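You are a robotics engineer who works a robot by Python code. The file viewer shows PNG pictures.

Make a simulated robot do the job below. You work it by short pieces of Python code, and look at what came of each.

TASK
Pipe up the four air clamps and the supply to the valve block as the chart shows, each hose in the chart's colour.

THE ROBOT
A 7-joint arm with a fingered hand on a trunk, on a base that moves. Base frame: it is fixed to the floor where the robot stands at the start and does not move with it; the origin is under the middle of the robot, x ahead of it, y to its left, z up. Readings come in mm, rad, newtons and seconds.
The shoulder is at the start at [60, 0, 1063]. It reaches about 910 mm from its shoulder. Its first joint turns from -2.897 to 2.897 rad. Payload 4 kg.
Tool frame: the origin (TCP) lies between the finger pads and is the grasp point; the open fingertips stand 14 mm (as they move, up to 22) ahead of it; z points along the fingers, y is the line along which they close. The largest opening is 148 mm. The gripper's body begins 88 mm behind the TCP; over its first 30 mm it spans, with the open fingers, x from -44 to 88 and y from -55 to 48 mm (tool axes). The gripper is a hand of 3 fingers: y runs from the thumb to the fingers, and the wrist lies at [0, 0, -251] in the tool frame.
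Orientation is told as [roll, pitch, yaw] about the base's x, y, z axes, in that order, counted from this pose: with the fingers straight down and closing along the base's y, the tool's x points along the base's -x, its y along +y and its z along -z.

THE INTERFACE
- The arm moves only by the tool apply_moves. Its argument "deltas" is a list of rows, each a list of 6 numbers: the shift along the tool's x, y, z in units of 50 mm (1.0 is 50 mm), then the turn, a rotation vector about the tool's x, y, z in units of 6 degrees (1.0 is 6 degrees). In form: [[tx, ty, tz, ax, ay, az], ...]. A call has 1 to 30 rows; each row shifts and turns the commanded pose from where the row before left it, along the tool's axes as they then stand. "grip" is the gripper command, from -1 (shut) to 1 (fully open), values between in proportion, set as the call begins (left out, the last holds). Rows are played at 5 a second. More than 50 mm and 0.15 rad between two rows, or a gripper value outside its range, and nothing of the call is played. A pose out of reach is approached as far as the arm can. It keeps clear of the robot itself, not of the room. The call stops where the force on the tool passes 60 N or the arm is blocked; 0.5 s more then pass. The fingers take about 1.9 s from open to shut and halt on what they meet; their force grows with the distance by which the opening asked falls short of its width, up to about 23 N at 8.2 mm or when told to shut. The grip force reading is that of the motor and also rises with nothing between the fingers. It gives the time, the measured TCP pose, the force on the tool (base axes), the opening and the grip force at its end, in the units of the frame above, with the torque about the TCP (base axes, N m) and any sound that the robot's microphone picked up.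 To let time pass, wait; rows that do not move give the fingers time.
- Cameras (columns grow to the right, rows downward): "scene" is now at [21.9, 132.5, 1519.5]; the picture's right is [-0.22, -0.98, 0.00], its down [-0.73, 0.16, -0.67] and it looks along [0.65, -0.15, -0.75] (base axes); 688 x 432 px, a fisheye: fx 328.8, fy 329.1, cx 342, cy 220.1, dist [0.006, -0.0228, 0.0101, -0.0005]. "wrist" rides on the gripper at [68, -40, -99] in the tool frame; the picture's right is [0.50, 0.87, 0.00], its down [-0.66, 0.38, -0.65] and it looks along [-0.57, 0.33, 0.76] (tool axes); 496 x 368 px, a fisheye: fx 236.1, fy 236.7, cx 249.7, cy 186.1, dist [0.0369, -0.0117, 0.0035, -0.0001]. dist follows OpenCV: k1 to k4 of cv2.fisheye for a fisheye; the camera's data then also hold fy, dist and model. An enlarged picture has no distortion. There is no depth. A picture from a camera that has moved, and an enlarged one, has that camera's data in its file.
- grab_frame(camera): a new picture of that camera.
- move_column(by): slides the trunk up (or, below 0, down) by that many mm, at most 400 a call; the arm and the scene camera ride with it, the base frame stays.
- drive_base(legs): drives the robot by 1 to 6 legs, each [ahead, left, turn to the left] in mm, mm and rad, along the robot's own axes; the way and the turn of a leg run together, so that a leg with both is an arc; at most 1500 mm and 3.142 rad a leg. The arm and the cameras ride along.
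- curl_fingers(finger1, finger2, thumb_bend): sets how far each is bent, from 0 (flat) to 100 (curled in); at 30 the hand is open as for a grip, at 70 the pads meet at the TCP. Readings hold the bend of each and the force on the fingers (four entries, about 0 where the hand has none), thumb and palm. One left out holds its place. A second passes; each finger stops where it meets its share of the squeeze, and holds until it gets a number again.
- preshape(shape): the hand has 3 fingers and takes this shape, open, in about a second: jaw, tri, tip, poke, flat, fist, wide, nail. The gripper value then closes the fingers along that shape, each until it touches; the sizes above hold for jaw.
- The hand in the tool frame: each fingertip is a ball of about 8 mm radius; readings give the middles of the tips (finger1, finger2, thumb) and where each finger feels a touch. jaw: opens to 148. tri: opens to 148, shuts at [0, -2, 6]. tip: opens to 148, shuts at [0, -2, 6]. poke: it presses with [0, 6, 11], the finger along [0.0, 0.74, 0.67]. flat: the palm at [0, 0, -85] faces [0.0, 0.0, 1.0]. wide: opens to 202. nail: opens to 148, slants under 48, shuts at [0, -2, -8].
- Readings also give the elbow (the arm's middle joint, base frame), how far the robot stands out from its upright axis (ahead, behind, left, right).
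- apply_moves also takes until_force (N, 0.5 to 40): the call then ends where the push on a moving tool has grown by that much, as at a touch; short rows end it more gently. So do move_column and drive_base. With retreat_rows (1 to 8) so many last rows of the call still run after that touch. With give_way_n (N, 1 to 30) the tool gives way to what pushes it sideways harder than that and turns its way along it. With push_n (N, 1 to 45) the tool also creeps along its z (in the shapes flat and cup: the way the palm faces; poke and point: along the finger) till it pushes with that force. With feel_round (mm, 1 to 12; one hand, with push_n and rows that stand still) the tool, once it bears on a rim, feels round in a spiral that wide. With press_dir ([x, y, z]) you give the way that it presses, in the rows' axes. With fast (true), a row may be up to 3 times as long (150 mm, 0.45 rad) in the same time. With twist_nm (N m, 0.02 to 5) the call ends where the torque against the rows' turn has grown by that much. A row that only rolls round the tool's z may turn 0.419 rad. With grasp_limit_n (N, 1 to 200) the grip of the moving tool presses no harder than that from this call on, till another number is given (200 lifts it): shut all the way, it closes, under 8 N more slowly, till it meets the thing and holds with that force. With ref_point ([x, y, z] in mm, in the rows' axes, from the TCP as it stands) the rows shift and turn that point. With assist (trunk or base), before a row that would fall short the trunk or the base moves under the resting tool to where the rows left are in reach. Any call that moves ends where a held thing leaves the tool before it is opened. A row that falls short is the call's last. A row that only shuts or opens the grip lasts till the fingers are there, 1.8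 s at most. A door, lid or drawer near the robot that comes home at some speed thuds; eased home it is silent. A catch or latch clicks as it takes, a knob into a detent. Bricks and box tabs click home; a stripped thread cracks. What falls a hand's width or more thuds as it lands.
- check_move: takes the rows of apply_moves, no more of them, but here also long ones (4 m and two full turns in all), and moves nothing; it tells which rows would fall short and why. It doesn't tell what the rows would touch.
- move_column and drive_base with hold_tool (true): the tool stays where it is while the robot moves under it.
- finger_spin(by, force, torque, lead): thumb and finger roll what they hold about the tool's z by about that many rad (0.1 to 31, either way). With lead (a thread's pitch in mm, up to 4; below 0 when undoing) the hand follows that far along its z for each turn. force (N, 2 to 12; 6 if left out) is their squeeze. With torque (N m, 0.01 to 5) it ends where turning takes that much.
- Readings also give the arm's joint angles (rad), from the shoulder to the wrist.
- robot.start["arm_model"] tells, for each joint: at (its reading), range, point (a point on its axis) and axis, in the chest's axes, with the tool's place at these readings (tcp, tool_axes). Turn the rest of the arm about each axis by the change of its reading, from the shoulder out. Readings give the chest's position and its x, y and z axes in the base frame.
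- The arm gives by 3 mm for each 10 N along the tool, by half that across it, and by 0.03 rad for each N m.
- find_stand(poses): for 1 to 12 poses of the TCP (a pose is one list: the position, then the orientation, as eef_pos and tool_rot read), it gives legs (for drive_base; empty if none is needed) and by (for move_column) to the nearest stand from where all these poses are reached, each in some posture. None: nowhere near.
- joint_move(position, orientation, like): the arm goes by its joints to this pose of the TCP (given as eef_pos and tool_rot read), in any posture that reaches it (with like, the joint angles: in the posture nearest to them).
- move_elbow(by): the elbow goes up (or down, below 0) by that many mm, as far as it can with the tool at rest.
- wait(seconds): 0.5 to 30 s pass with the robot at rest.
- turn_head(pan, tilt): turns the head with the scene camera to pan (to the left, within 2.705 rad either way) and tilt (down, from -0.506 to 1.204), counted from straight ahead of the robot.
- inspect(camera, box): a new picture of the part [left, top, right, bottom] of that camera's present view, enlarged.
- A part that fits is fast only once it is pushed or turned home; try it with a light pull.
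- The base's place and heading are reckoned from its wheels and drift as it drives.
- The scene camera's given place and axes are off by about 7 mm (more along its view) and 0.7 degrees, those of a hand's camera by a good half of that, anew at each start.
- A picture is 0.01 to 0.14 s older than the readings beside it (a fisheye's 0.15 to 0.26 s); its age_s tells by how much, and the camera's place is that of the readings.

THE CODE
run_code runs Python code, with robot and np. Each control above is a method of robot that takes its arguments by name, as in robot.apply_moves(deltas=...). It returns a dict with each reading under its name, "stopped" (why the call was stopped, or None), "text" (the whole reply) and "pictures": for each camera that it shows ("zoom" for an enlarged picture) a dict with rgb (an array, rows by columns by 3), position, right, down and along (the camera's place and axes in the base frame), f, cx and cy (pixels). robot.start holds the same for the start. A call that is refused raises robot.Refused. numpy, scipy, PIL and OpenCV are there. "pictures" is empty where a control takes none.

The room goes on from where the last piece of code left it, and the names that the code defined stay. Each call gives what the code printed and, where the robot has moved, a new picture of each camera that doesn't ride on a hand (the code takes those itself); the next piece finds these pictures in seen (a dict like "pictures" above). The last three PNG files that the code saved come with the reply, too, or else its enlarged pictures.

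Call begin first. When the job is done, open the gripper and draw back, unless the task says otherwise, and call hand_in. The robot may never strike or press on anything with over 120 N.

Request:
begin()

```text
The code runs in /workdir/runs/start0.
time: 0.0
eef_pos: [219.4, -249.4, 1219.4]
tool_rot: [0.0, -0.002, 0.0]
force: [-0.1, -0.2, 0.0]
moment: [0.01, -0.01, -0.01]
gripper_width: 147.6
grasp_force: 0.1
shape: jaw
bend: [30.0, 30.0, 30.0]
finger forces: [0.0, 0.1, 0.1, 0.0, 0.0, 0.0]
fingertips: [[71.1, 41.4, 5.7], [-70.3, 41.3, 6.5], [0.0, -82.6, 6.0]]
joint angles: [0.024, -0.258, -0.747, 1.637, -0.176, 1.693, -2.347]
elbow: [1.1, -22.2, 1393.6]
trunk travel left (down, up): [-498.0, 92.0]
robot x, y, heading: [-5.0, -0.2, 0.001]
stands out: [303.0, 285.0, 322.0, 341.0]
chest position: [-0.4, -0.2, 1063.3]
chest axes: [[1.0, 0.0, 0.0], [0.0, 1.0, 0.0], [0.0, 0.0, 1.0]]
head pan, tilt: [-0.222, 0.841]
at 0 s; pictures: scene
```

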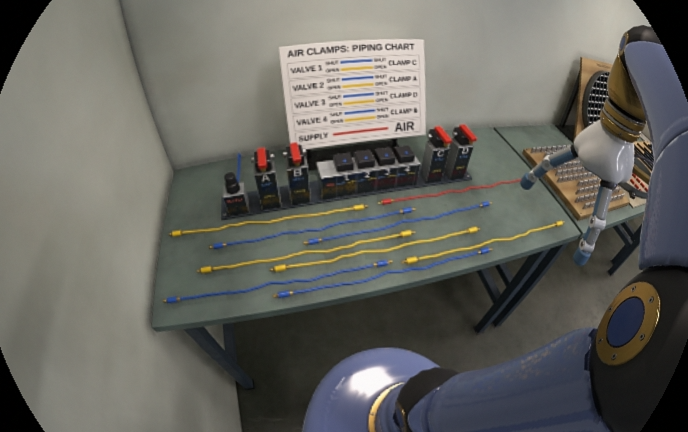

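```python
print(robot.start.keys())
print(robot.start['arm_model'])
from PIL import Image
def save(p,name):
    Image.fromarray(p['rgb']).save(name)
r=robot.inspect(camera='scene',box=[270,30,440,150]); save(r['pictures']['zoom'],'a.png')
print({k:v for k,v in r['pictures']['zoom'].items() if k!='rgb'}, r['pictures']['zoom']['rgb'].shape)
r=robot.inspect(camera='scene',box=[210,130,350,230]); save(r['pictures']['zoom'],'b.png')
r=robot.inspect(camera='scene',box=[340,110,490,210]); save(r['pictures']['zoom'],'c.png')
print(r['text'])
```

```text
dict_keys(['stopped', 'text', 'time', 'eef_pos', 'tool_rot', 'force', 'moment', 'gripper_width', 'grasp_force', 'shape', 'bend', 'finger forces', 'fingertips', 'joint angles', 'elbow', 'trunk travel left (down, up)', 'robot x, y, heading', 'stands out', 'chest position', 'chest axes', 'head pan, tilt', 'pictures', 'arm_model'])
{'at': [0.02443, -0.25848, -0.74752, 1.63764, -0.17593, 1.69367, -2.34764], 'range': [[-2.86234, 2.86234], [-1.46608, 2.05949], [-2.56563, 2.56563], [0.03491, 2.56563], [-2.86234, 2.86234], [-2.00713, 2.00713], [-3.00197, 3.00197]], 'point': [[60.0, 0.0, -161.7], [60.0, 0.0, 0.2], [34.2, 0.6, 97.8], [-0.7, -23.4, 332.5], [64.9, -96.8, 380.8], [220.5, -249.9, 407.8], [220.5, -249.9, 337.8]], 'axis': [[0.0, 0.0, -1.0], [0.0245, 0.9997, 0.0], [-0.2556, 0.0062, 0.9668], [0.675, 0.7171, 0.1738], [0.7077, -0.6958, 0.1226], [0.7011, 0.7131, 0.0], [0.0001, 0.0, -1.0]], 'slides': [False, False, False, False, False, False, False], 'tcp': [220.5, -249.9, 157.1], 'tool_axes': [[-1.0, 0.0001, -0.0001], [0.0001, 1.0, 0.0], [0.0001, 0.0, -1.0]]}
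{'position': array([  21.9,  132.5, 1519.5]), 'right': array([-0.2204, -0.9754,  0.    ]), 'down': array([-0.7271,  0.1643, -0.6666]), 'along': array([ 0.6502, -0.1469, -0.7454]), 'f': 1144.9, 'cx': 288.4, 'cy': 854.8, 'age_s': 0.184} (688, 688, 3)
4.10 times; it has an f, cx and cy of its own
at 0 s; pictures: a.png, b.png, c.png
```

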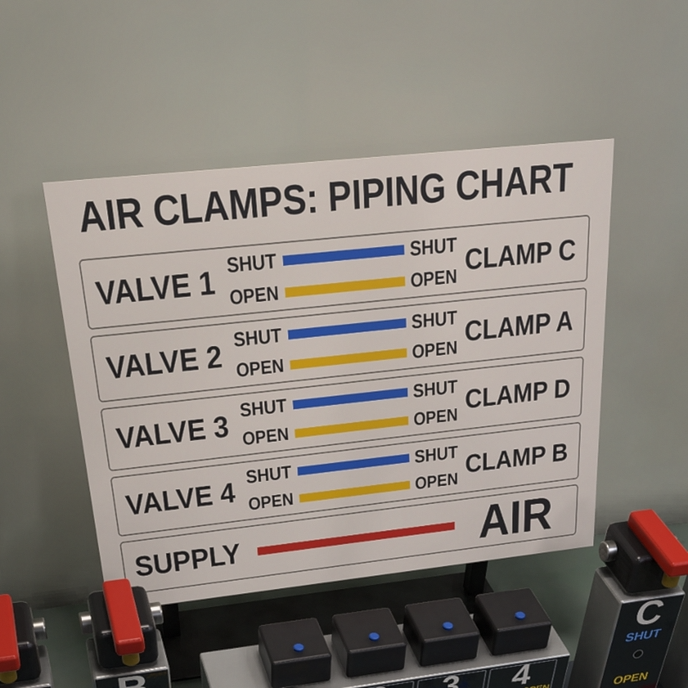

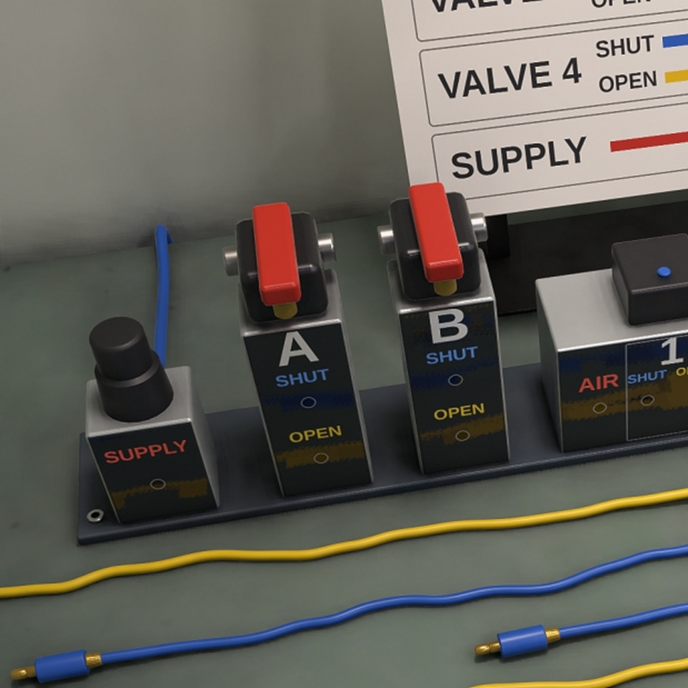

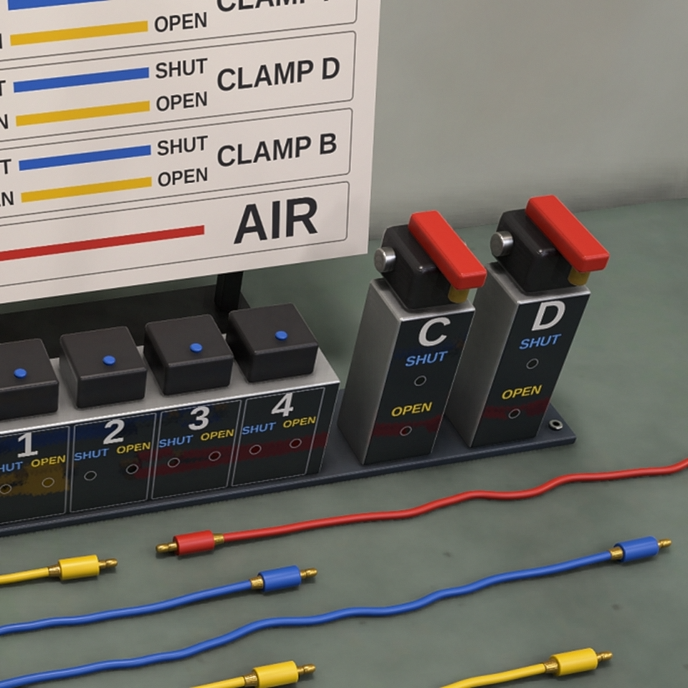

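```python
r=robot.inspect(camera='scene',box=[150,180,330,330]); save(r['pictures']['zoom'],'a.png')
r=robot.inspect(camera='scene',box=[310,160,470,310]); save(r['pictures']['zoom'],'b.png')
r=robot.inspect(camera='scene',box=[440,130,600,290]); save(r['pictures']['zoom'],'c.png')
print({k:v for k,v in robot.start['pictures']['scene'].items() if k!='rgb'})
```

```text
{'position': array([  21.9,  132.5, 1519.5]), 'right': array([-0.2204, -0.9754,  0.    ]), 'down': array([-0.7271,  0.1643, -0.6666]), 'along': array([ 0.6502, -0.1469, -0.7454]), 'f': 328.8, 'cx': 342.0, 'cy': 220.1, 'fy': 329.1, 'dist': array([ 0.006 , -0.0228,  0.0101, -0.0005]), 'model': 'fisheye', 'age_s': 0.184}
at 0 s; pictures: a.png, b.png, c.png
```

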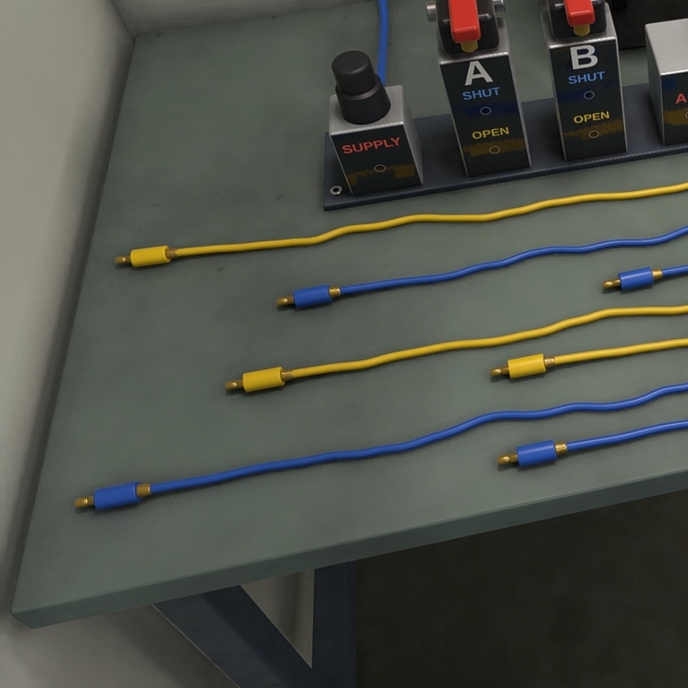

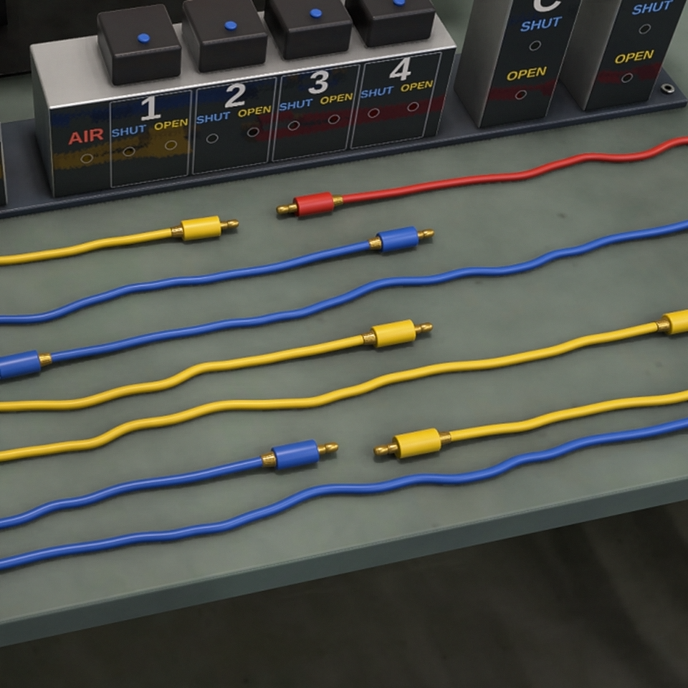

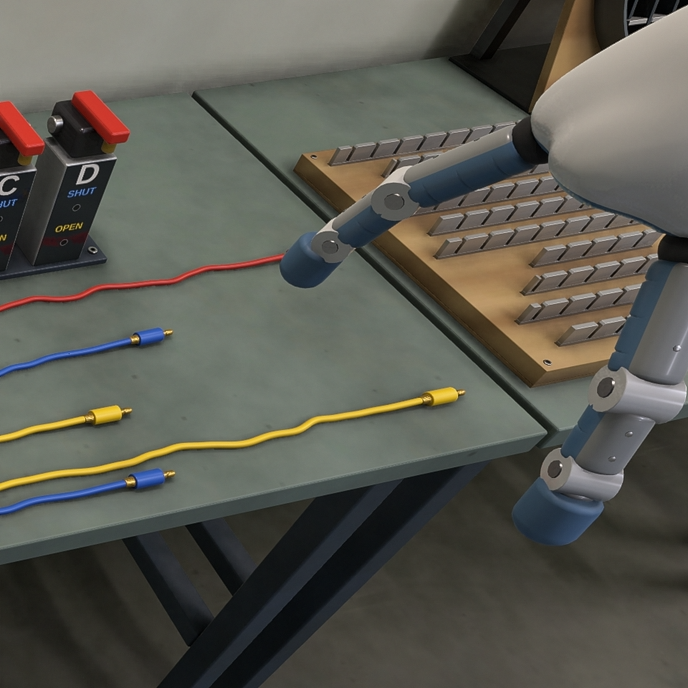

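```python
lib = r'''
import numpy as np, cv2, time
from PIL import Image, ImageDraw
from scipy.spatial.transform import Rotation as Rot
np.set_printoptions(precision=2,suppress=True,linewidth=160)
R0=np.diag([-1.,1,-1])
def rpy2R(r): return Rot.from_euler('xyz',r).as_matrix()@R0
def R2rpy(R): return Rot.from_matrix(R@R0.T).as_euler('xyz')
def unit(v):
    v=np.array(v,float); return v/np.linalg.norm(v)
def save(p,name):
    Image.fromarray(p['rgb'] if isinstance(p,dict) else p).save(name)
def ray(p,u,v):
    if p.get('model')=='fisheye':
        x=(u-p['cx'])/p['f']; y=(v-p['cy'])/p.get('fy',p['f'])
        td=np.hypot(x,y); k=p['dist']; t=td
        for i in range(20):
            f=t*(1+k[0]*t**2+k[1]*t**4+k[2]*t**6+k[3]*t**8)-td
            df=1+3*k[0]*t**2+5*k[1]*t**4+7*k[2]*t**6+9*k[3]*t**8
            t-=f/df
        s=np.sin(t)/td if td>1e-9 else 1
        d=np.array([x*s,y*s,np.cos(t)])
    else:
        d=np.array([(u-p['cx'])/p['f'],(v-p['cy'])/p.get('fy',p['f']),1])
    w=d[0]*np.array(p['right'])+d[1]*np.array(p['down'])+d[2]*np.array(p['along'])
    return np.array(p['position'],float),unit(w)
def proj(p,X):
    X=np.asarray(X,float)
    d=X-np.array(p['position'])
    x=d@np.array(p['right']);y=d@np.array(p['down']);z=d@np.array(p['along'])
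    if p.get('model')=='fisheye':
        r=np.hypot(x,y); t=np.arctan2(r,z);k=p['dist']
        td=t*(1+k[0]*t**2+k[1]*t**4+k[2]*t**6+k[3]*t**8)
        s=td/np.maximum(r,1e-9)
        return np.stack([p['cx']+p['f']*x*s,p['cy']+p.get('fy',p['f'])*y*s],-1)
    return np.stack([p['cx']+p['f']*x/z,p['cy']+p.get('fy',p['f'])*y/z],-1)
def onz(p,u,v,z):
    o,d=ray(p,u,v); return o+d*(z-o[2])/d[2]
def onplane(p,u,v,P,n):
    o,d=ray(p,u,v); return o+d*((np.array(P)-o)@n)/(d@n)
def tri(rays):
    A=np.zeros((3,3));b=np.zeros(3)
    for o,d in rays:
        M=np.eye(3)-np.outer(d,d);A+=M;b+=M@o
    X=np.linalg.solve(A,b)
    return X,[float(np.linalg.norm(np.cross(X-o,d))) for o,d in rays]
def meta(p): return {k:v for k,v in p.items() if k!='rgb'}
'''
open('lib.py','w').write(lib); exec(lib)
r=robot.grab_frame(camera='wrist'); print(r.keys()); print(r['text']); p=r['pictures']['wrist']; save(p,'a.png'); print(meta(p))
s0=robot.start['pictures']['scene']
for z in (700,750,800,850):
    print(z,[onz(s0,u,v,z) for u,v in [(155,327),(580,237),(174,170),(495,128),(222,218),(473,181)]])
```

```text
dict_keys(['stopped', 'text', 'taken', 'pictures'])
taken
{'position': array([ 153.3, -290.2, 1317.8]), 'right': array([-0.5 ,  0.87, -0.  ]), 'down': array([0.66, 0.38, 0.65]), 'along': array([ 0.57,  0.33, -0.76]), 'f': 236.1, 'cx': 249.7, 'cy': 186.1, 'fy': 236.7, 'dist': array([ 0.04, -0.01,  0.  , -0.  ]), 'model': 'fisheye', 'age_s': 0.184}
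700 [array([448.27, 597.37, 700.  ]), array([ 447.5 , -910.32,  700.  ]), array([1183.48,  620.54,  700.  ]), array([1183.01, -937.34,  700.  ]), array([839.5 , 380.82, 700.  ]), array([ 825.72, -586.34,  700.  ])]
750 [array([422.26, 569.01, 750.  ]), array([ 421.53, -846.69,  750.  ]), array([1112.61,  590.76,  750.  ]), array([1112.17, -872.07,  750.  ]), array([789.61, 365.67, 750.  ]), array([ 776.68, -542.48,  750.  ])]
800 [array([396.24, 540.65, 800.  ]), array([ 395.56, -783.07,  800.  ]), array([1041.74,  560.99,  800.  ]), array([1041.33, -806.79,  800.  ]), array([739.73, 350.52, 800.  ]), array([ 727.64, -498.62,  800.  ])]
850 [array([370.23, 512.28, 850.  ]), array([ 369.6 , -719.44,  850.  ]), array([970.87, 531.21, 850.  ]), array([ 970.48, -741.52,  850.  ]), array([689.85, 335.37, 850.  ]), array([ 678.59, -454.76,  850.  ])]
at 0 s; pictures: a.png
```

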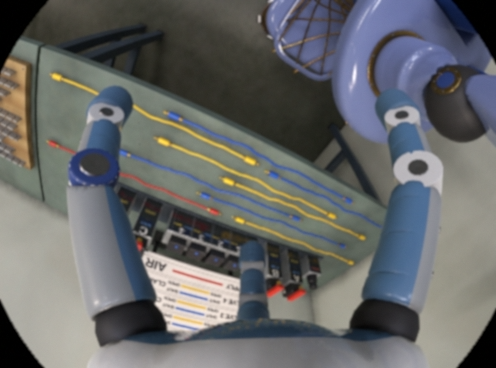

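```python
np.set_printoptions(precision=3,suppress=True,linewidth=160)
w0=p
for a,b in [((560,223.5),(56.5,77)),((176,233),(349,262)),((171,300),(348,199)),((386,201.5),(214,211)),((411,260),(250,160))]:
    print(tri([ray(s0,*a),ray(w0,*b)]))
r=robot.inspect(camera='wrist',box=[130,90,390,330]); save(r['pictures']['zoom'],'a.png')
print(meta(w0))
```

```text
(array([ 402.103, -603.092,  908.88 ]), [0.13127327906131894, 0.1312732790610731])
(array([663.531, 479.554, 845.627]), [2.433262110119564, 2.4332621101194674])
(array([701.214, 700.207, 367.071]), [35.80887161785486, 35.8088716178548])
(array([ 632.327, -133.663,  861.267]), [3.960335138565389, 3.960335138565286])
(array([ 426.203, -132.934,  863.276]), [2.101416600146573, 2.101416600146673])
{'position': array([ 153.3, -290.2, 1317.8]), 'right': array([-0.5  ,  0.866, -0.   ]), 'down': array([0.655, 0.378, 0.654]), 'along': array([ 0.566,  0.327, -0.757]), 'f': 236.1, 'cx': 249.7, 'cy': 186.1, 'fy': 236.7, 'dist': array([ 0.037, -0.012,  0.004, -0.   ]), 'model': 'fisheye', 'age_s': 0.184}
at 0 s; pictures: a.png
```

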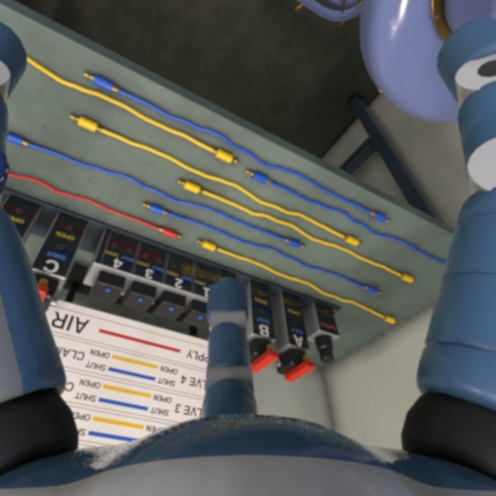

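```python
t0=time.time()
for b in (45,55,60,65,70,85,100):
    r=robot.curl_fingers(finger1=30,finger2=30,thumb_bend=b)
    print(b,r['bend'],r['fingertips'],r['gripper_width'])
r=robot.curl_fingers(thumb_bend=0); print(r['bend'],r['fingertips'])
r=robot.curl_fingers(thumb_bend=15); print(r['bend'],r['fingertips'])
r=robot.curl_fingers(finger1=63,finger2=63,thumb_bend=63); print(r['text'])
print(time.time()-t0)
r=robot.inspect(camera='scene',box=[500,110,660,270]); save(r['pictures']['zoom'],'a.png')
r=robot.grab_frame(camera='wrist'); save(r['pictures']['wrist'],'b.png')
```

```text
45 [30.0, 30.0, 33.0] [[71.1, 41.4, 5.7], [-70.3, 41.3, 6.5], [0.3, -69.4, 8.4]] 116.4
55 [30.0, 30.0, 40.0] [[71.1, 41.4, 5.7], [-70.3, 41.3, 6.5], [0.5, -37.7, 6.8]] 90.7
60 [30.0, 30.0, 60.0] [[71.1, 41.4, 5.7], [-70.3, 41.3, 6.5], [-0.3, -25.7, 6.1]] 81.9
65 [30.0, 30.0, 65.0] [[71.1, 41.4, 5.7], [-70.3, 41.3, 6.5], [-0.2, -17.1, 6.0]] 76.3
70 [30.0, 30.0, 70.0] [[71.1, 41.4, 5.7], [-70.3, 41.3, 6.5], [0.2, -8.3, 6.0]] 71.1
85 [30.0, 30.0, 84.0] [[71.1, 41.4, 5.7], [-70.3, 41.3, 6.5], [0.3, 15.3, -12.1]] 62.5
100 [30.0, 30.0, 100.0] [[71.1, 41.4, 5.7], [-70.3, 41.3, 6.5], [-0.2, 27.0, -37.2]] 68.2
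[30.0, 30.0, 61.0] [[71.1, 41.4, 5.7], [-70.3, 41.3, 6.5], [0.1, -30.4, 9.5]]
[30.0, 30.0, 31.0] [[71.1, 41.4, 5.7], [-70.3, 41.3, 6.5], [-0.3, -89.9, 1.6]]
time: 11.6
eef_pos: [219.4, -249.4, 1219.4]
tool_rot: [0.0, -0.002, 0.0]
force: [0.2, 0.1, 0.2]
mean force: [0.07, 0.03, 0.05]
moment: [0.05, 0.04, 0.0]
gripper_width: 35.3
grasp_force: 0.0
shape: fingers
bend: [58.0, 58.0, 63.0]
finger forces: [0.1, 0.1, 0.0, 0.0, 0.0, 0.0]
fingertips: [[22.8, 14.4, 8.7], [-23.4, 13.8, 9.0], [0.2, -29.3, 10.1]]
joint angles: [0.024, -0.258, -0.747, 1.637, -0.176, 1.693, -2.347]
elbow: [1.1, -22.2, 1393.6]
trunk travel left (down, up): [-498.0, 92.0]
robot x, y, heading: [-5.0, -0.2, 0.001]
stands out: [280.0, 285.0, 322.0, 314.0]
chest position: [-0.4, -0.2, 1063.3]
chest axes: [[1.0, 0.0, 0.0], [0.0, 1.0, 0.0], [0.0, 0.0, 1.0]]
head pan, tilt: [-0.222, 0.841]
11.232397079467773
at 12 s; pictures: scene, a.png, b.png
```

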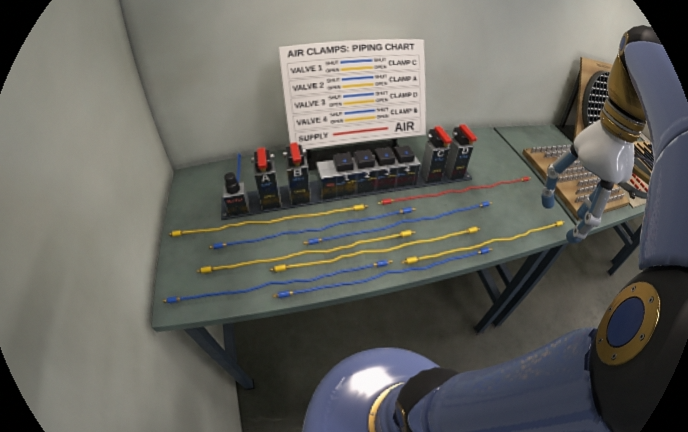

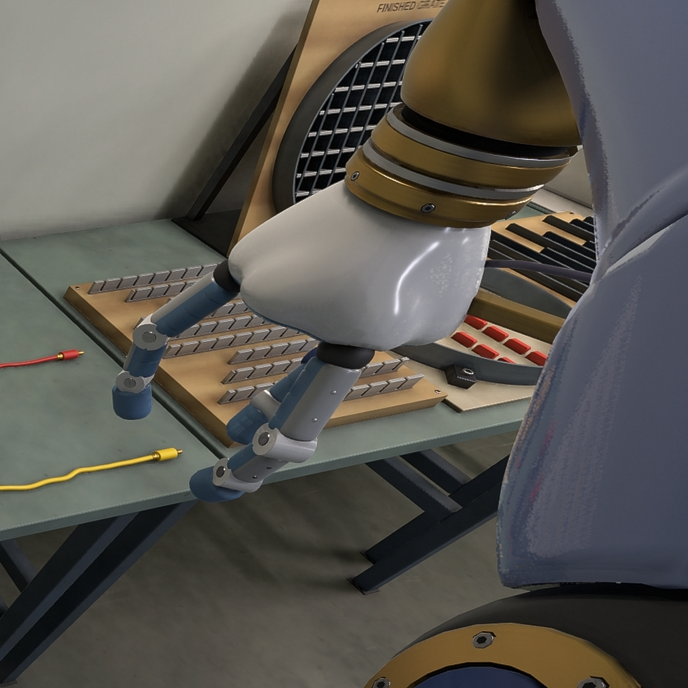

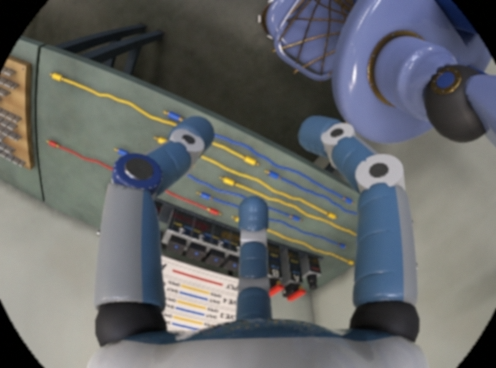

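```python
def still(n=5,**k): return robot.apply_moves(deltas=[[0]*6]*n,**k)
ims=[]
def z(cam,box): return robot.inspect(camera=cam,box=[int(round(b)) for b in box])['pictures']['zoom']
for sh in ('jaw','tip','nail'):
    robot.preshape(shape=sh)
    for g in (-0.5,-0.7,-0.8,-0.9):
        r=still(10,grip=g); print(sh,g,r['bend'],r['fingertips'],r['gripper_width'])
        if g==-0.8:
            ims.append(np.vstack([cv2.resize(z('scene',[530,150,640,260])['rgb'],(496,496)),z('wrist',[100,60,400,360])['rgb']]))
save(np.hstack(ims),'a.png')
```

```text
jaw -0.5 [60.0, 60.0, 60.0] [[22.9, 13.4, 5.5], [-23.1, 13.3, 6.6], [0.0, -26.5, 6.6]] 35.5
jaw -0.7 [64.0, 64.0, 64.0] [[15.3, 8.8, 6.2], [-15.7, 9.4, 5.9], [0.2, -18.8, 6.3]] 21.8
jaw -0.8 [66.0, 66.0, 66.0] [[12.6, 7.6, 6.2], [-13.6, 8.1, 5.5], [0.1, -15.0, 3.5]] 15.0
jaw -0.9 [68.0, 68.0, 68.0] [[9.7, 5.6, 6.4], [-9.6, 6.3, 6.4], [0.3, -12.1, 5.0]] 8.9
tip -0.5 [60.0, 60.0, 60.0] [[22.9, 12.8, 6.0], [-23.7, 12.6, 6.4], [0.4, -25.8, 5.8]] 36.8
tip -0.7 [64.0, 64.0, 63.0] [[16.8, 9.5, 6.0], [-17.7, 10.8, 5.7], [-0.2, -19.0, 6.4]] 22.6
tip -0.8 [66.0, 66.0, 66.0] [[13.3, 8.4, 5.8], [-13.1, 7.9, 5.9], [-0.2, -15.5, 6.4]] 15.4
tip -0.9 [68.0, 68.0, 68.0] [[9.4, 6.1, 5.9], [-10.3, 5.8, 6.0], [0.9, -11.6, 6.1]] 7.7
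nail -0.5 [65.0, 65.0, 54.0] [[22.6, 13.0, -8.2], [-22.1, 12.5, -7.3], [0.1, -27.0, -8.1]] 36.8
nail -0.7 [70.0, 70.0, 57.0] [[16.7, 8.8, -8.3], [-17.6, 9.6, -8.4], [-0.1, -19.3, -7.7]] 21.8
nail -0.8 [71.0, 71.0, 59.0] [[13.1, 7.6, -8.1], [-13.7, 8.4, -8.4], [-0.7, -15.3, -8.4]] 14.8
nail -0.9 [73.0, 73.0, 61.0] [[10.6, 5.2, -7.9], [-10.0, 5.7, -8.2], [0.0, -12.3, -7.8]] 7.9
at 51 s; pictures: scene, a.png
```

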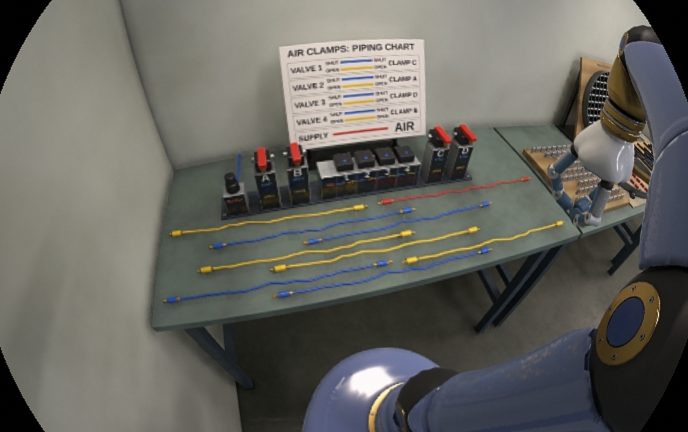

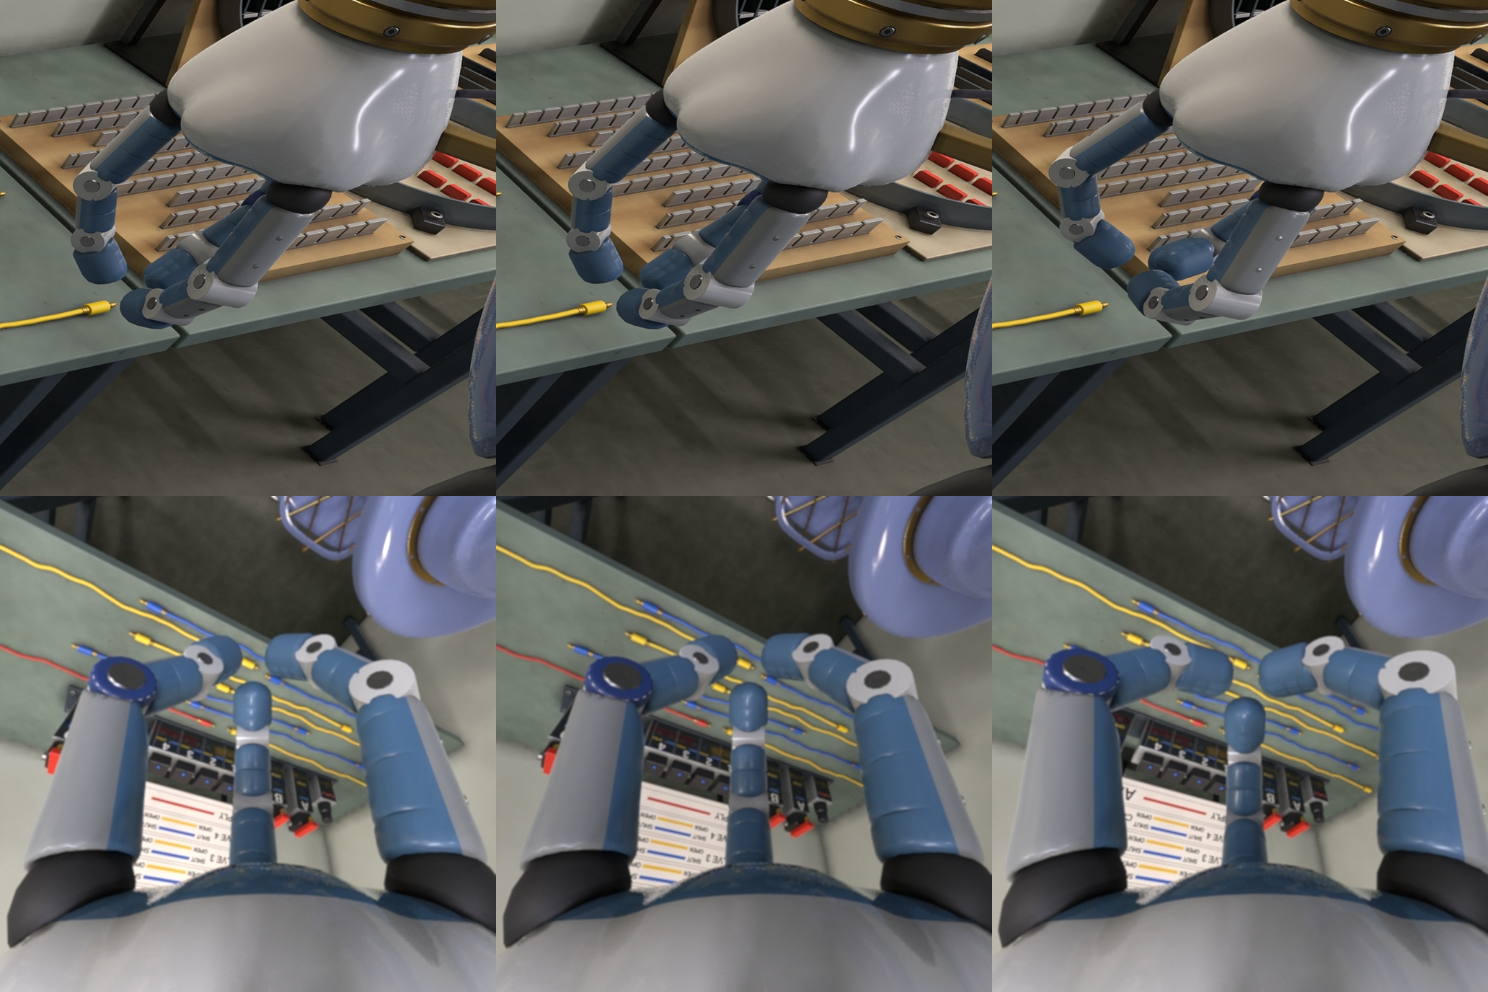

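```python
lib2 = r'''
AM=robot.start['arm_model']
QA=np.array(AM['at']);QR=np.array(AM['range']);PT=np.array(AM['point']);AX=np.array([unit(a) for a in AM['axis']])
T0=np.array(AM['tcp']);RT0=np.array(AM['tool_axes']).T
def fk(q,full=False):
    R=np.eye(3);t=np.zeros(3);pts=[];axs=[]
    for i in range(7):
        pts.append(R@PT[i]+t);axs.append(R@AX[i])
        Ri=Rot.from_rotvec(AX[i]*(q[i]-QA[i])).as_matrix()
        t=t+R@(PT[i]-Ri@PT[i]);R=R@Ri
    if full: return R@T0+t,R@RT0,np.array(pts),np.array(axs)
    return R@T0+t,R@RT0
def ik(P,R,q0,it=60):
    q=np.array(q0,float)
    for i in range(it):
        p,r,pts,axs=fk(q,True)
        e=np.r_[(P-p)/300,Rot.from_matrix(R@r.T).as_rotvec()]
        if np.linalg.norm(e)<1e-4: return q,True
        J=np.vstack([np.cross(axs,p-pts).T/300,axs.T])
        dq=J.T@np.linalg.solve(J@J.T+1e-3*np.eye(6),e)
        dq*=min(1,0.4/np.abs(dq).max())
        q=np.clip(q+dq,QR[:,0],QR[:,1])
    return q,False
S={}
def upd(r):
    if 'eef_pos' in r:
        S['r']=r;S['P']=np.array(r['eef_pos'],float);S['R']=rpy2R(r['tool_rot']);S['q']=np.array(r['joint angles']);S['F']=np.array(r['force'])
    if r.get('stopped'): print('STOPPED:',r['stopped'])
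    return r
def still(n=3,**k): return upd(robot.apply_moves(deltas=[[0]*6]*n,**k))
def z(cam,box): return robot.inspect(camera=cam,box=[int(round(b)) for b in box])['pictures']['zoom']
def grab(cam): return robot.grab_frame(camera=cam)['pictures'][cam]
def rows_between(P0,Ra,P1,Rb,step=40,ang=0.12,n=None,pivot=None):
    rv=Rot.from_matrix(Ra.T@Rb).as_rotvec()
    if pivot is None: pivot=np.zeros(3)
    A=P0+Ra@pivot;B=P1+Rb@pivot
    if n is None: n=int(max(1,np.ceil(max(np.linalg.norm(P1-P0),np.linalg.norm(B-A))/step),np.ceil(np.linalg.norm(rv)/ang)))
    rows=[];Rc=Ra;Pc=P0
    for i in range(1,n+1):
        Rn=Ra@Rot.from_rotvec(rv*i/n).as_matrix();Pn=A+(B-A)*i/n-Rn@pivot
        rows.append(list(map(float,np.r_[Rc.T@(Pn-Pc)/50,rv/n/np.radians(6)])))
        Rc=Rn;Pc=Pn
    return rows
def play(rows,**k):
    for i in range(0,len(rows),30):
        r=upd(robot.apply_moves(deltas=rows[i:i+30],**k))
        if r.get('stopped'): break
    return r
def goto(P,R=None,step=40,ang=0.12,pivot=None,**k):
    if R is None: R=S['R']
    P=np.array(P,float)
    r=play(rows_between(S['P'],S['R'],P,R,step,ang,pivot=pivot),**k)
    e=np.linalg.norm(S['P']-P);ea=Rot.from_matrix(S['R'].T@R).magnitude()
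    if (e>3 or ea>0.02) and not r.get('stopped'): print('goto off by',S['P']-P,round(ea,3), r['text'].split('time:')[0])
    return r
def rel(d,step=40,**k):
    d=np.array(d,float);n=int(max(1,np.ceil(np.linalg.norm(d)/step)))
    return play([list(map(float,np.r_[S['R'].T@d/n/50,0,0,0]))]*n,**k)
def Rz(a): return Rot.from_euler('z',a,degrees=True).as_matrix()
def Ry(a): return Rot.from_euler('y',a,degrees=True).as_matrix()
def Rx(a): return Rot.from_euler('x',a,degrees=True).as_matrix()
UC={'f1':np.array([0.866,0.5,0]),'f2':np.array([-0.866,0.5,0]),'th':np.array([0,-1.,0])}
def handR(az,th,roll=0,top='f1'):
    # plug points along azimuth az; hand tilted th from vertical; finger 'top' on the forward-upper side
    t=np.radians(th)
    zt=np.array([np.sin(t),0,-np.cos(t)]);u=np.array([np.cos(t),0,np.sin(t)])
    W=np.c_[u,np.cross(zt,u),zt]
    ut=unit(UC[top]);T=np.c_[ut,np.cross([0,0,1],ut),[0,0,1]]
    return Rz(az)@Rx(roll)@W@T.T
'''
open('lib2.py','w').write(lib2); exec(lib2)
robot.preshape(shape='jaw'); r=still(5,grip=1)
print(fk(S['q'])[0]+np.array(r['chest position']),S['P'])
for top in ('f1','f2','th'):
  for P,az in (([660,0,920],0),([660,300,920],0),([660,-430,920],0),([600,400,900],90),([600,-500,900],-90)):
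    rows=rows_between(S['P'],S['R'],np.array(P,float),handR(az,48,0,top),n=10)
    c=robot.check_move(deltas=rows); print(top,P,az,c['text'])
```

```text
[ 220.572 -250.161 1220.552] [ 219.5 -249.4 1219.4]
f1 [660, 0, 920] 0 every row is in reach
fingertips at the last pose, as now bent (base frame): [[720.0, -1.0, 977.0], [638.0, -71.0, 886.0], [637.0, 71.0, 885.0]]
f1 [660, 300, 920] 0 every row is in reach
fingertips at the last pose, as now bent (base frame): [[720.0, 300.0, 977.0], [638.0, 229.0, 885.0], [637.0, 372.0, 885.0]]
f1 [660, -430, 920] 0 every row is in reach
fingertips at the last pose, as now bent (base frame): [[720.0, -431.0, 977.0], [637.0, -502.0, 885.0], [637.0, -359.0, 885.0]]
f1 [600, 400, 900] 90 every row is in reach
fingertips at the last pose, as now bent (base frame): [[601.0, 459.0, 957.0], [672.0, 377.0, 865.0], [529.0, 376.0, 865.0]]
f1 [600, -500, 900] -90 would fall short: row 8, 9, 10 (row 8: joint 7 at its end (1 is at the shoulder); short by 41.0 mm and 0.157 rad; another posture of the arm reaches the last pose; with assist the robot looks for a place from which the rows are in reach)
fingertips at the last pose, as now bent (base frame): [[600.0, -560.0, 957.0], [529.0, -477.0, 865.0], [672.0, -477.0, 865.0]]
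f2 [660, 0, 920] 0 every row is in reach
fingertips at the last pose, as now bent (base frame): [[638.0, 70.0, 885.0], [720.0, -1.0, 977.0], [637.0, -73.0, 885.0]]
f2 [660, 300, 920] 0 every row is in reach
fingertips at the last pose, as now bent (base frame): [[638.0, 370.0, 885.0], [720.0, 299.0, 977.0], [637.0, 227.0, 885.0]]
f2 [660, -430, 920] 0 every row is in reach
fingertips at the last pose, as now bent (base frame): [[638.0, -360.0, 885.0], [720.0, -431.0, 977.0], [637.0, -503.0, 885.0]]
f2 [600, 400, 900] 90 every row is in reach
fingertips at the last pose, as now bent (base frame): [[529.0, 377.0, 866.0], [600.0, 459.0, 957.0], [672.0, 376.0, 865.0]]
f2 [600, -500, 900] -90 every row is in reach
fingertips at the last pose, as now bent (base frame): [[671.0, -477.0, 865.0], [601.0, -560.0, 957.0], [528.0, -477.0, 865.0]]
th [660, 0, 920] 0 every row is in reach
fingertips at the last pose, as now bent (base frame): [[638.0, -72.0, 885.0], [638.0, 70.0, 885.0], [721.0, -1.0, 977.0]]
th [660, 300, 920] 0 every row is in reach
fingertips at the last pose, as now bent (base frame): [[638.0, 228.0, 885.0], [638.0, 370.0, 885.0], [721.0, 299.0, 977.0]]
th [660, -430, 920] 0 would fall short: row 9, 10 (row 9: joint 2, 7 at its end (1 is at the shoulder); short by 8.0 mm and 0.035 rad; another posture of the arm reaches the last pose; with assist the robot looks for a place from which the rows are in reach)
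fingertips at the last pose, as now bent (base frame): [[637.0, -502.0, 885.0], [637.0, -360.0, 885.0], [720.0, -431.0, 977.0]]
th [600, 400, 900] 90 would fall short: row 9, 10 (row 9: joint 2, 7 at its end (1 is at the shoulder); short by 37.0 mm and 0.157 rad; another posture of the arm reaches the last pose; with assist the robot looks for a place from which the rows are in reach)
fingertips at the last pose, as now bent (base frame): [[671.0, 377.0, 865.0], [529.0, 377.0, 866.0], [600.0, 460.0, 958.0]]
th [600, -500, 900] -90 every row is in reach
fingertips at the last pose, as now bent (base frame): [[529.0, -478.0, 866.0], [671.0, -478.0, 865.0], [600.0, -561.0, 958.0]]
at 53 s; pictures: scene
```

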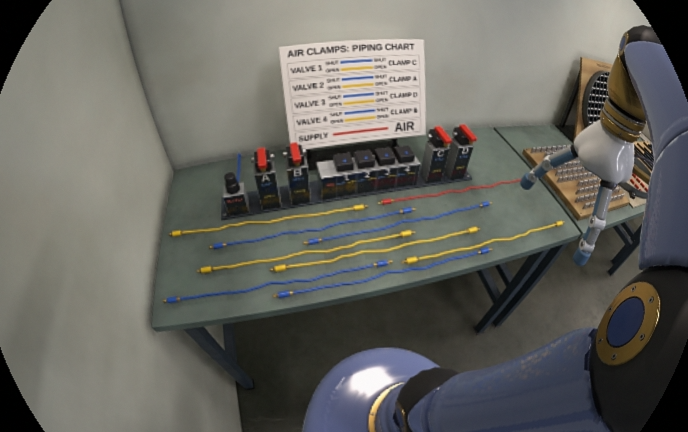

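```python
r=upd(robot.move_column(by=70)); print(S['P'],r['chest position'])
goto([450,-150,1150],handR(0,40,0,'f1'))
print(S['q'],S['r']['elbow'])
goto([560,-50,1020],handR(0,48,0,'f1'))
print(S['q'],S['r']['elbow'],S['r']['chest position'])
save(grab('wrist'),'a.png')
```

```text
[ 221.1 -250.3 1289.2] [0.2, -0.8, 1133.8]
[ 0.209 -0.206 -0.325  2.279  0.578  0.515  0.073] [22.5, -3.2, 1468.1]
goto off by [-3.6 -0.4  3.6] 0.002 
[-0.243  0.274 -0.44   2.36   2.52   0.374 -1.541] [181.9, 13.1, 1450.0] [-0.2, -1.0, 1133.8]
at 61 s; pictures: scene, a.png
```

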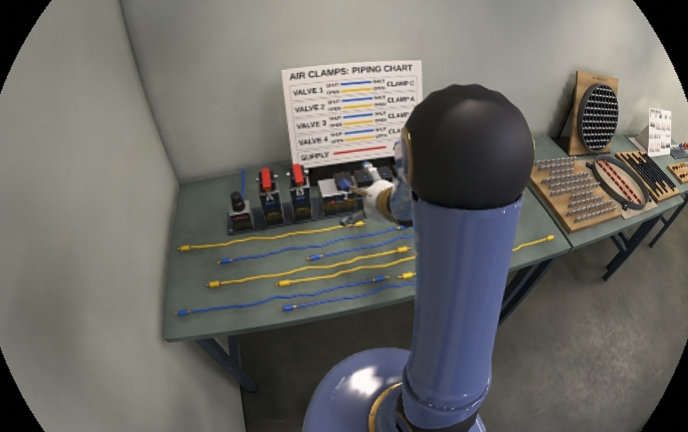

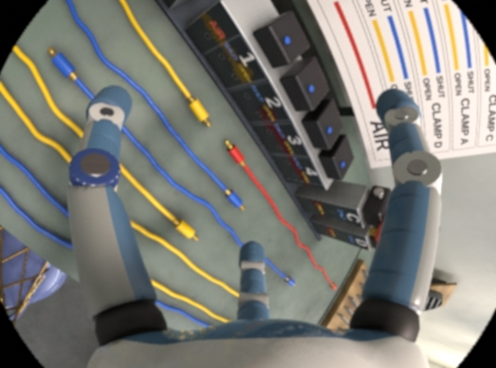

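```python
lib3=r'''
def warp(p,X,half,n=600,up=(0,0,1)):
    o=np.array(p['position'],float);X=np.array(X,float);a=unit(X-o);r=unit(np.cross(a,up));d=np.cross(a,r)
    f=n/2/(half/np.linalg.norm(X-o))
    q=dict(position=o,right=r,down=d,along=a,f=f,cx=n/2,cy=n/2)
    uu,vv=np.meshgrid(np.arange(n),np.arange(n))
    D=((uu-n/2)/f)[...,None]*r+((vv-n/2)/f)[...,None]*d+a
    m=proj(p,o+D*100).astype(np.float32)
    q['rgb']=cv2.remap(p['rgb'],m[...,0],m[...,1],cv2.INTER_CUBIC)
    return q
CAMS={}
def view(cam,X,half,n=600,up=(0,0,1)):
    g=grab(cam);H,W=g['rgb'].shape[:2]
    X=np.array(X,float);o=g['position'];a=unit(X-o);r=unit(np.cross(a,up));d=np.cross(a,r)
    c=proj(g,np.array([X+half*(i*r+j*d) for i in(-1,0,1) for j in(-1,0,1)]))
    lo=c.min(0);hi=c.max(0);m=(lo+hi)/2;h=max((hi-lo).max()/2,12)
    box=[max(0,m[0]-h),max(0,m[1]-h),min(W,m[0]+h),min(H,m[1]+h)]
    p=z(cam,box)
    q=warp(p,X,half,n,up);q['P']=S['P'].copy();q['R']=S['R'].copy();q['cam']=cam;q['src']=p
    return q
def gridded(q,step=50):
    im=Image.fromarray(q['rgb'] if isinstance(q,dict) else q).copy();d=ImageDraw.Draw(im);W,H=im.size
    for x in range(0,W,step):
        d.line([x,0,x,6],fill=(255,255,0));d.line([x,H-6,x,H],fill=(255,255,0))
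        if x%100==0:d.text((x+2,6),str(x),fill=(255,255,0))
    for y in range(0,H,step):
        d.line([0,y,6,y],fill=(255,255,0));d.line([W-6,y,W,y],fill=(255,255,0))
        if y%100==0:d.text((8,y-4),str(y),fill=(255,255,0))
    return np.array(im)
def mark(q,pts,col=(0,255,0),r=4,im=None):
    im=(q['rgb'] if im is None else im).copy()
    for X in pts:
        u,v=proj(q,X)
        if abs(u)<5000 and abs(v)<5000: cv2.drawMarker(im,(int(round(u)),int(round(v))),col,cv2.MARKER_CROSS,2*r,1)
    return im
'''
open('lib3.py','w').write(lib3); exec(lib3)
r=still(3); print(S['P'])
v1=view('wrist',[700,-40,890],110,800); save(gridded(v1),'a.png')
v2=view('wrist',[640,-100,862],50,800,up=(1,0,0)); save(gridded(v2),'b.png')
```

```text
[ 557.8  -50.1 1022. ]
at 61 s; pictures: scene, a.png, b.png
```

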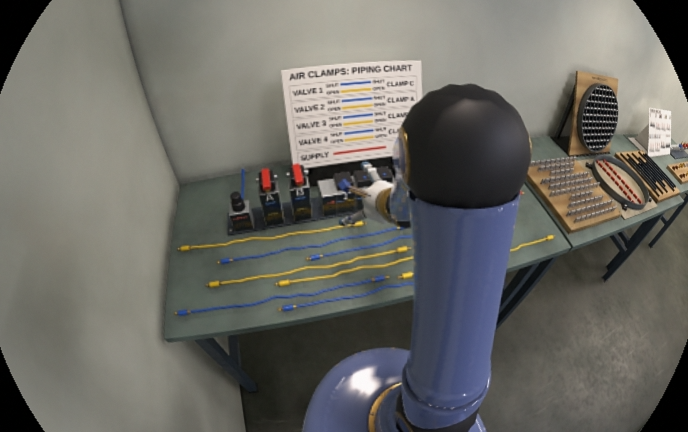

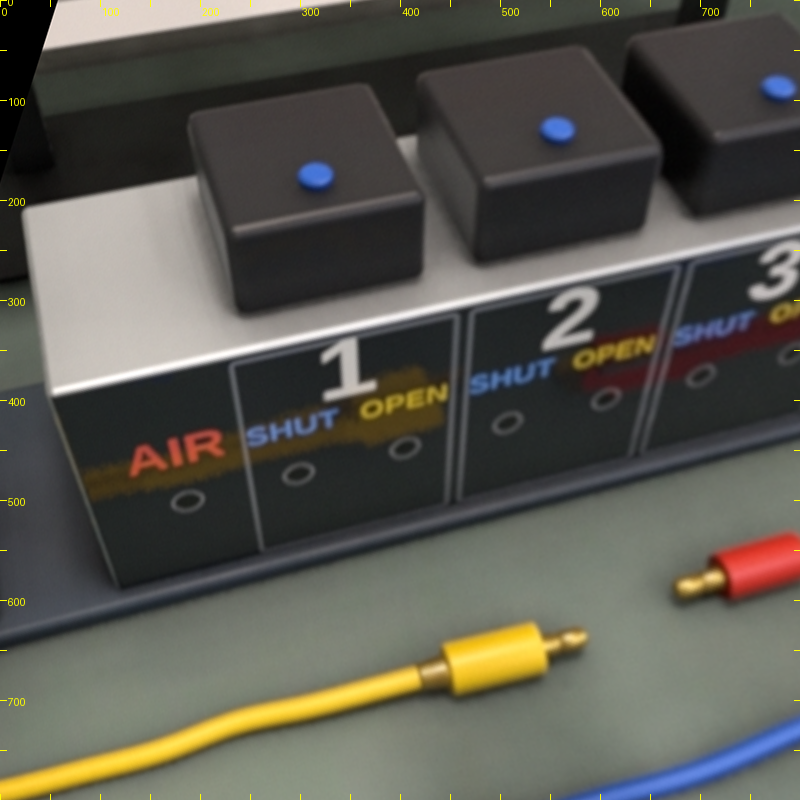

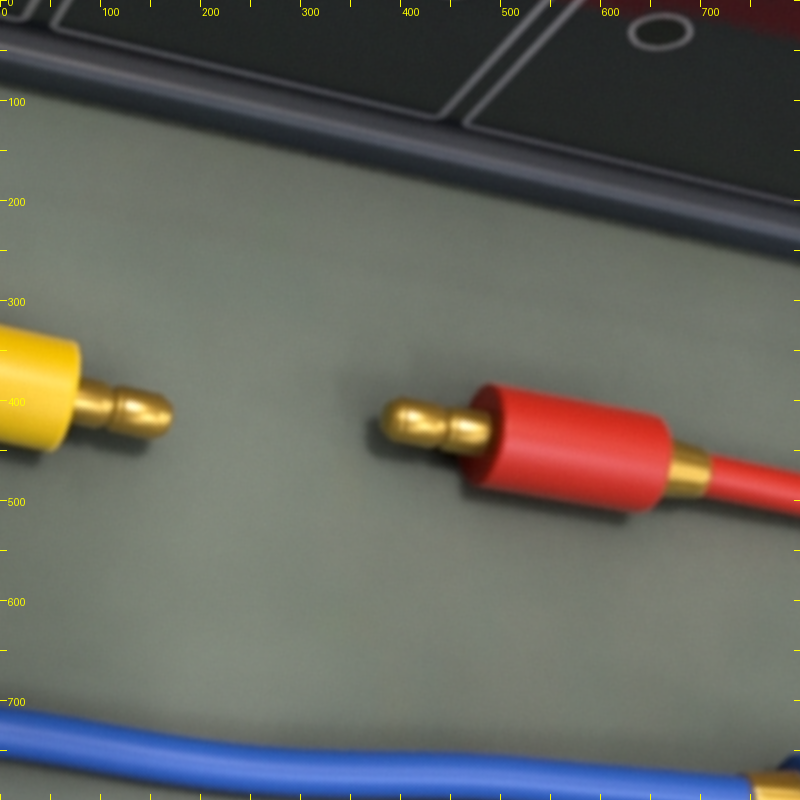

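```python
goto([560,-170,1000],handR(0,48,0,'f1')); still(3); print(S['P'],S['q'])
v3=view('wrist',[700,-40,890],110,800); save(gridded(v3),'a.png')
v4=view('wrist',[700,-280,930],150,800); save(gridded(v4),'b.png')
```

```text
goto off by [ 3.9  2.1 -3.3] 0.004 
[ 564.  -167.8  996.7] [ 0.096  0.447 -0.449  2.215  2.086  0.586 -1.325]
at 63 s; pictures: scene, a.png, b.png
```

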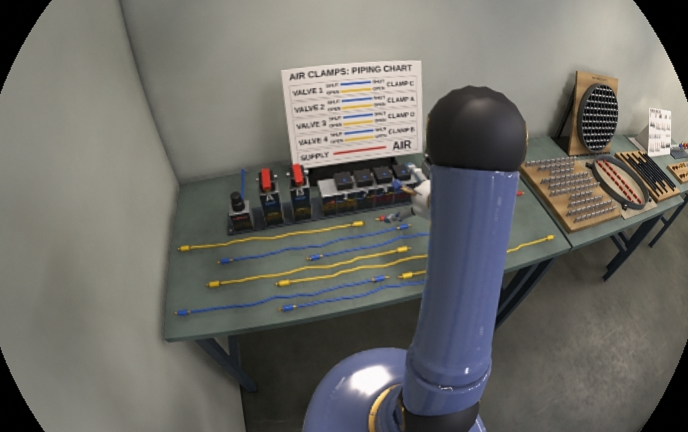

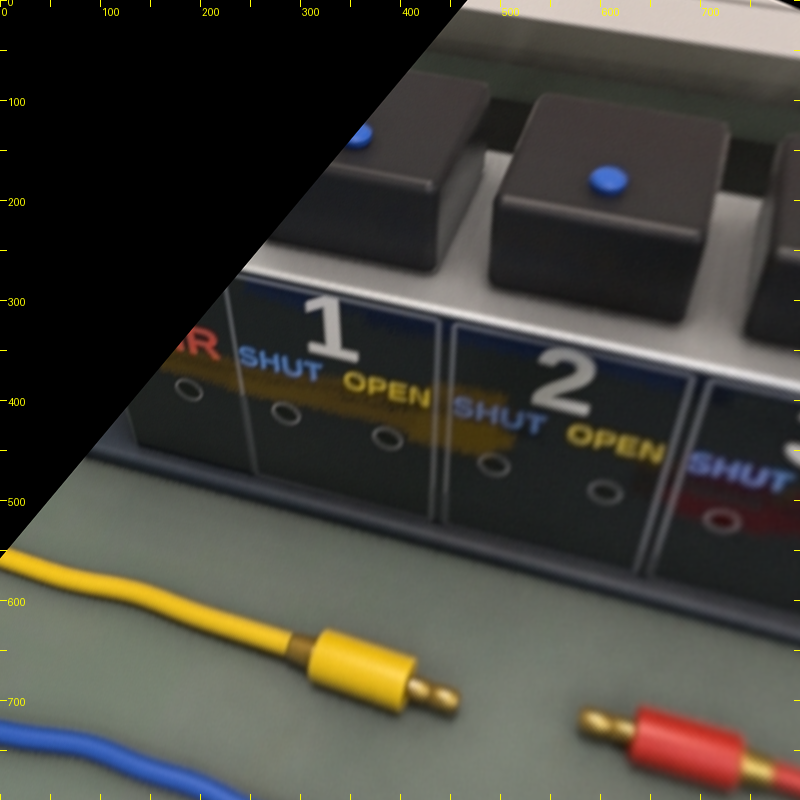

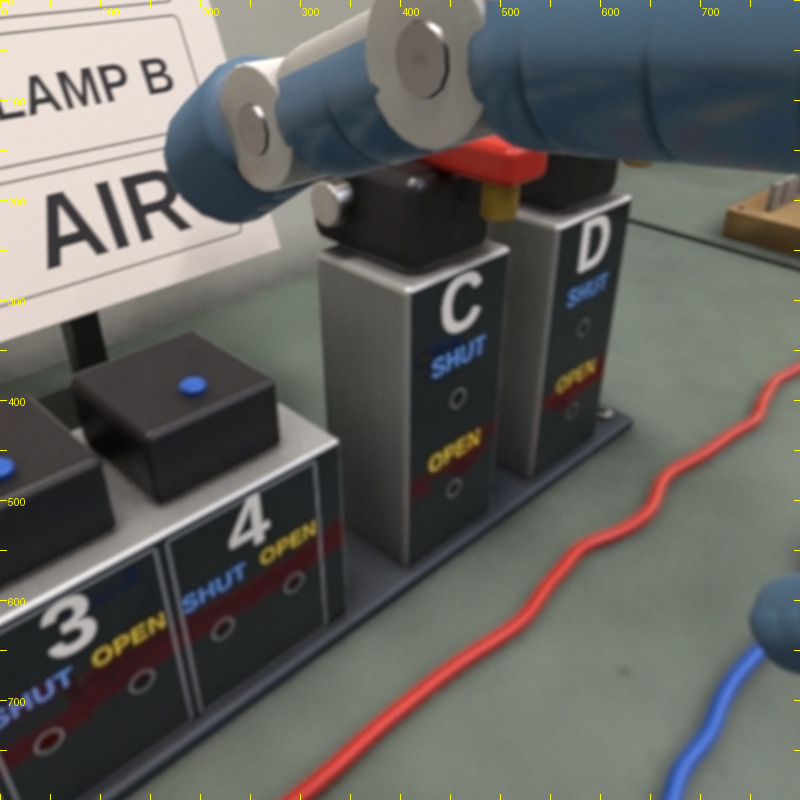

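```python
for a,b in [((188,501),(189,390)),((298,473),(286,413)),((404,447),(387,437)),((507,422),(493,464)),((605,398),(605,492)),((701,376),(722,520)),((586,636),(458,701)),((674,588),(581,718)),((315,175),(356,133)),((557,129),(608,180))]:
    print(tri([ray(v1,*a),ray(v3,*b)]))
for a in [(49,741),(141,681),(222,628),(293,582),(458,398),(454,488),(584,328),(572,410)]:
    print(onplane(v4,*a,[690,0,0],np.array([1,0,0])))
```

```text
(array([691.052,  21.631, 881.158]), [0.9951636750974687, 0.9951636750973574])
(array([691.651,  -8.445, 881.105]), [0.9820147800625634, 0.9820147800623511])
(array([691.89 , -38.536, 881.28 ]), [1.0847959929960755, 1.0847959929960993])
(array([691.836, -68.838, 881.388]), [0.9821719683388778, 0.9821719683386598])
(array([692.654, -99.269, 880.555]), [0.9444685407357083, 0.9444685407355995])
(array([ 692.311, -129.483,  881.087]), [1.2417310059932265, 1.2417310059933464])
(array([640.403, -75.499, 845.704]), [1.1969597531405025, 1.196959753140685])
(array([ 648.22, -107.01,  842.55]), [0.6490210939381903, 0.6490210939381044])
(array([714.503, -23.752, 960.647]), [1.0977935902564142, 1.0977935902566078])
(array([714.214, -84.079, 960.938]), [0.901242803638042, 0.9012428036378411])
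[ 690.    -129.227  885.371]
[ 690.    -158.578  885.748]
[ 690.    -188.23   886.204]
[ 690.    -217.769  886.449]
[ 690.    -301.505  925.901]
[ 690.    -301.577  881.565]
[ 690.    -384.951  925.91 ]
[ 690.    -384.305  882.41 ]
at 63 s; pictures: none, as the robot has not moved
```

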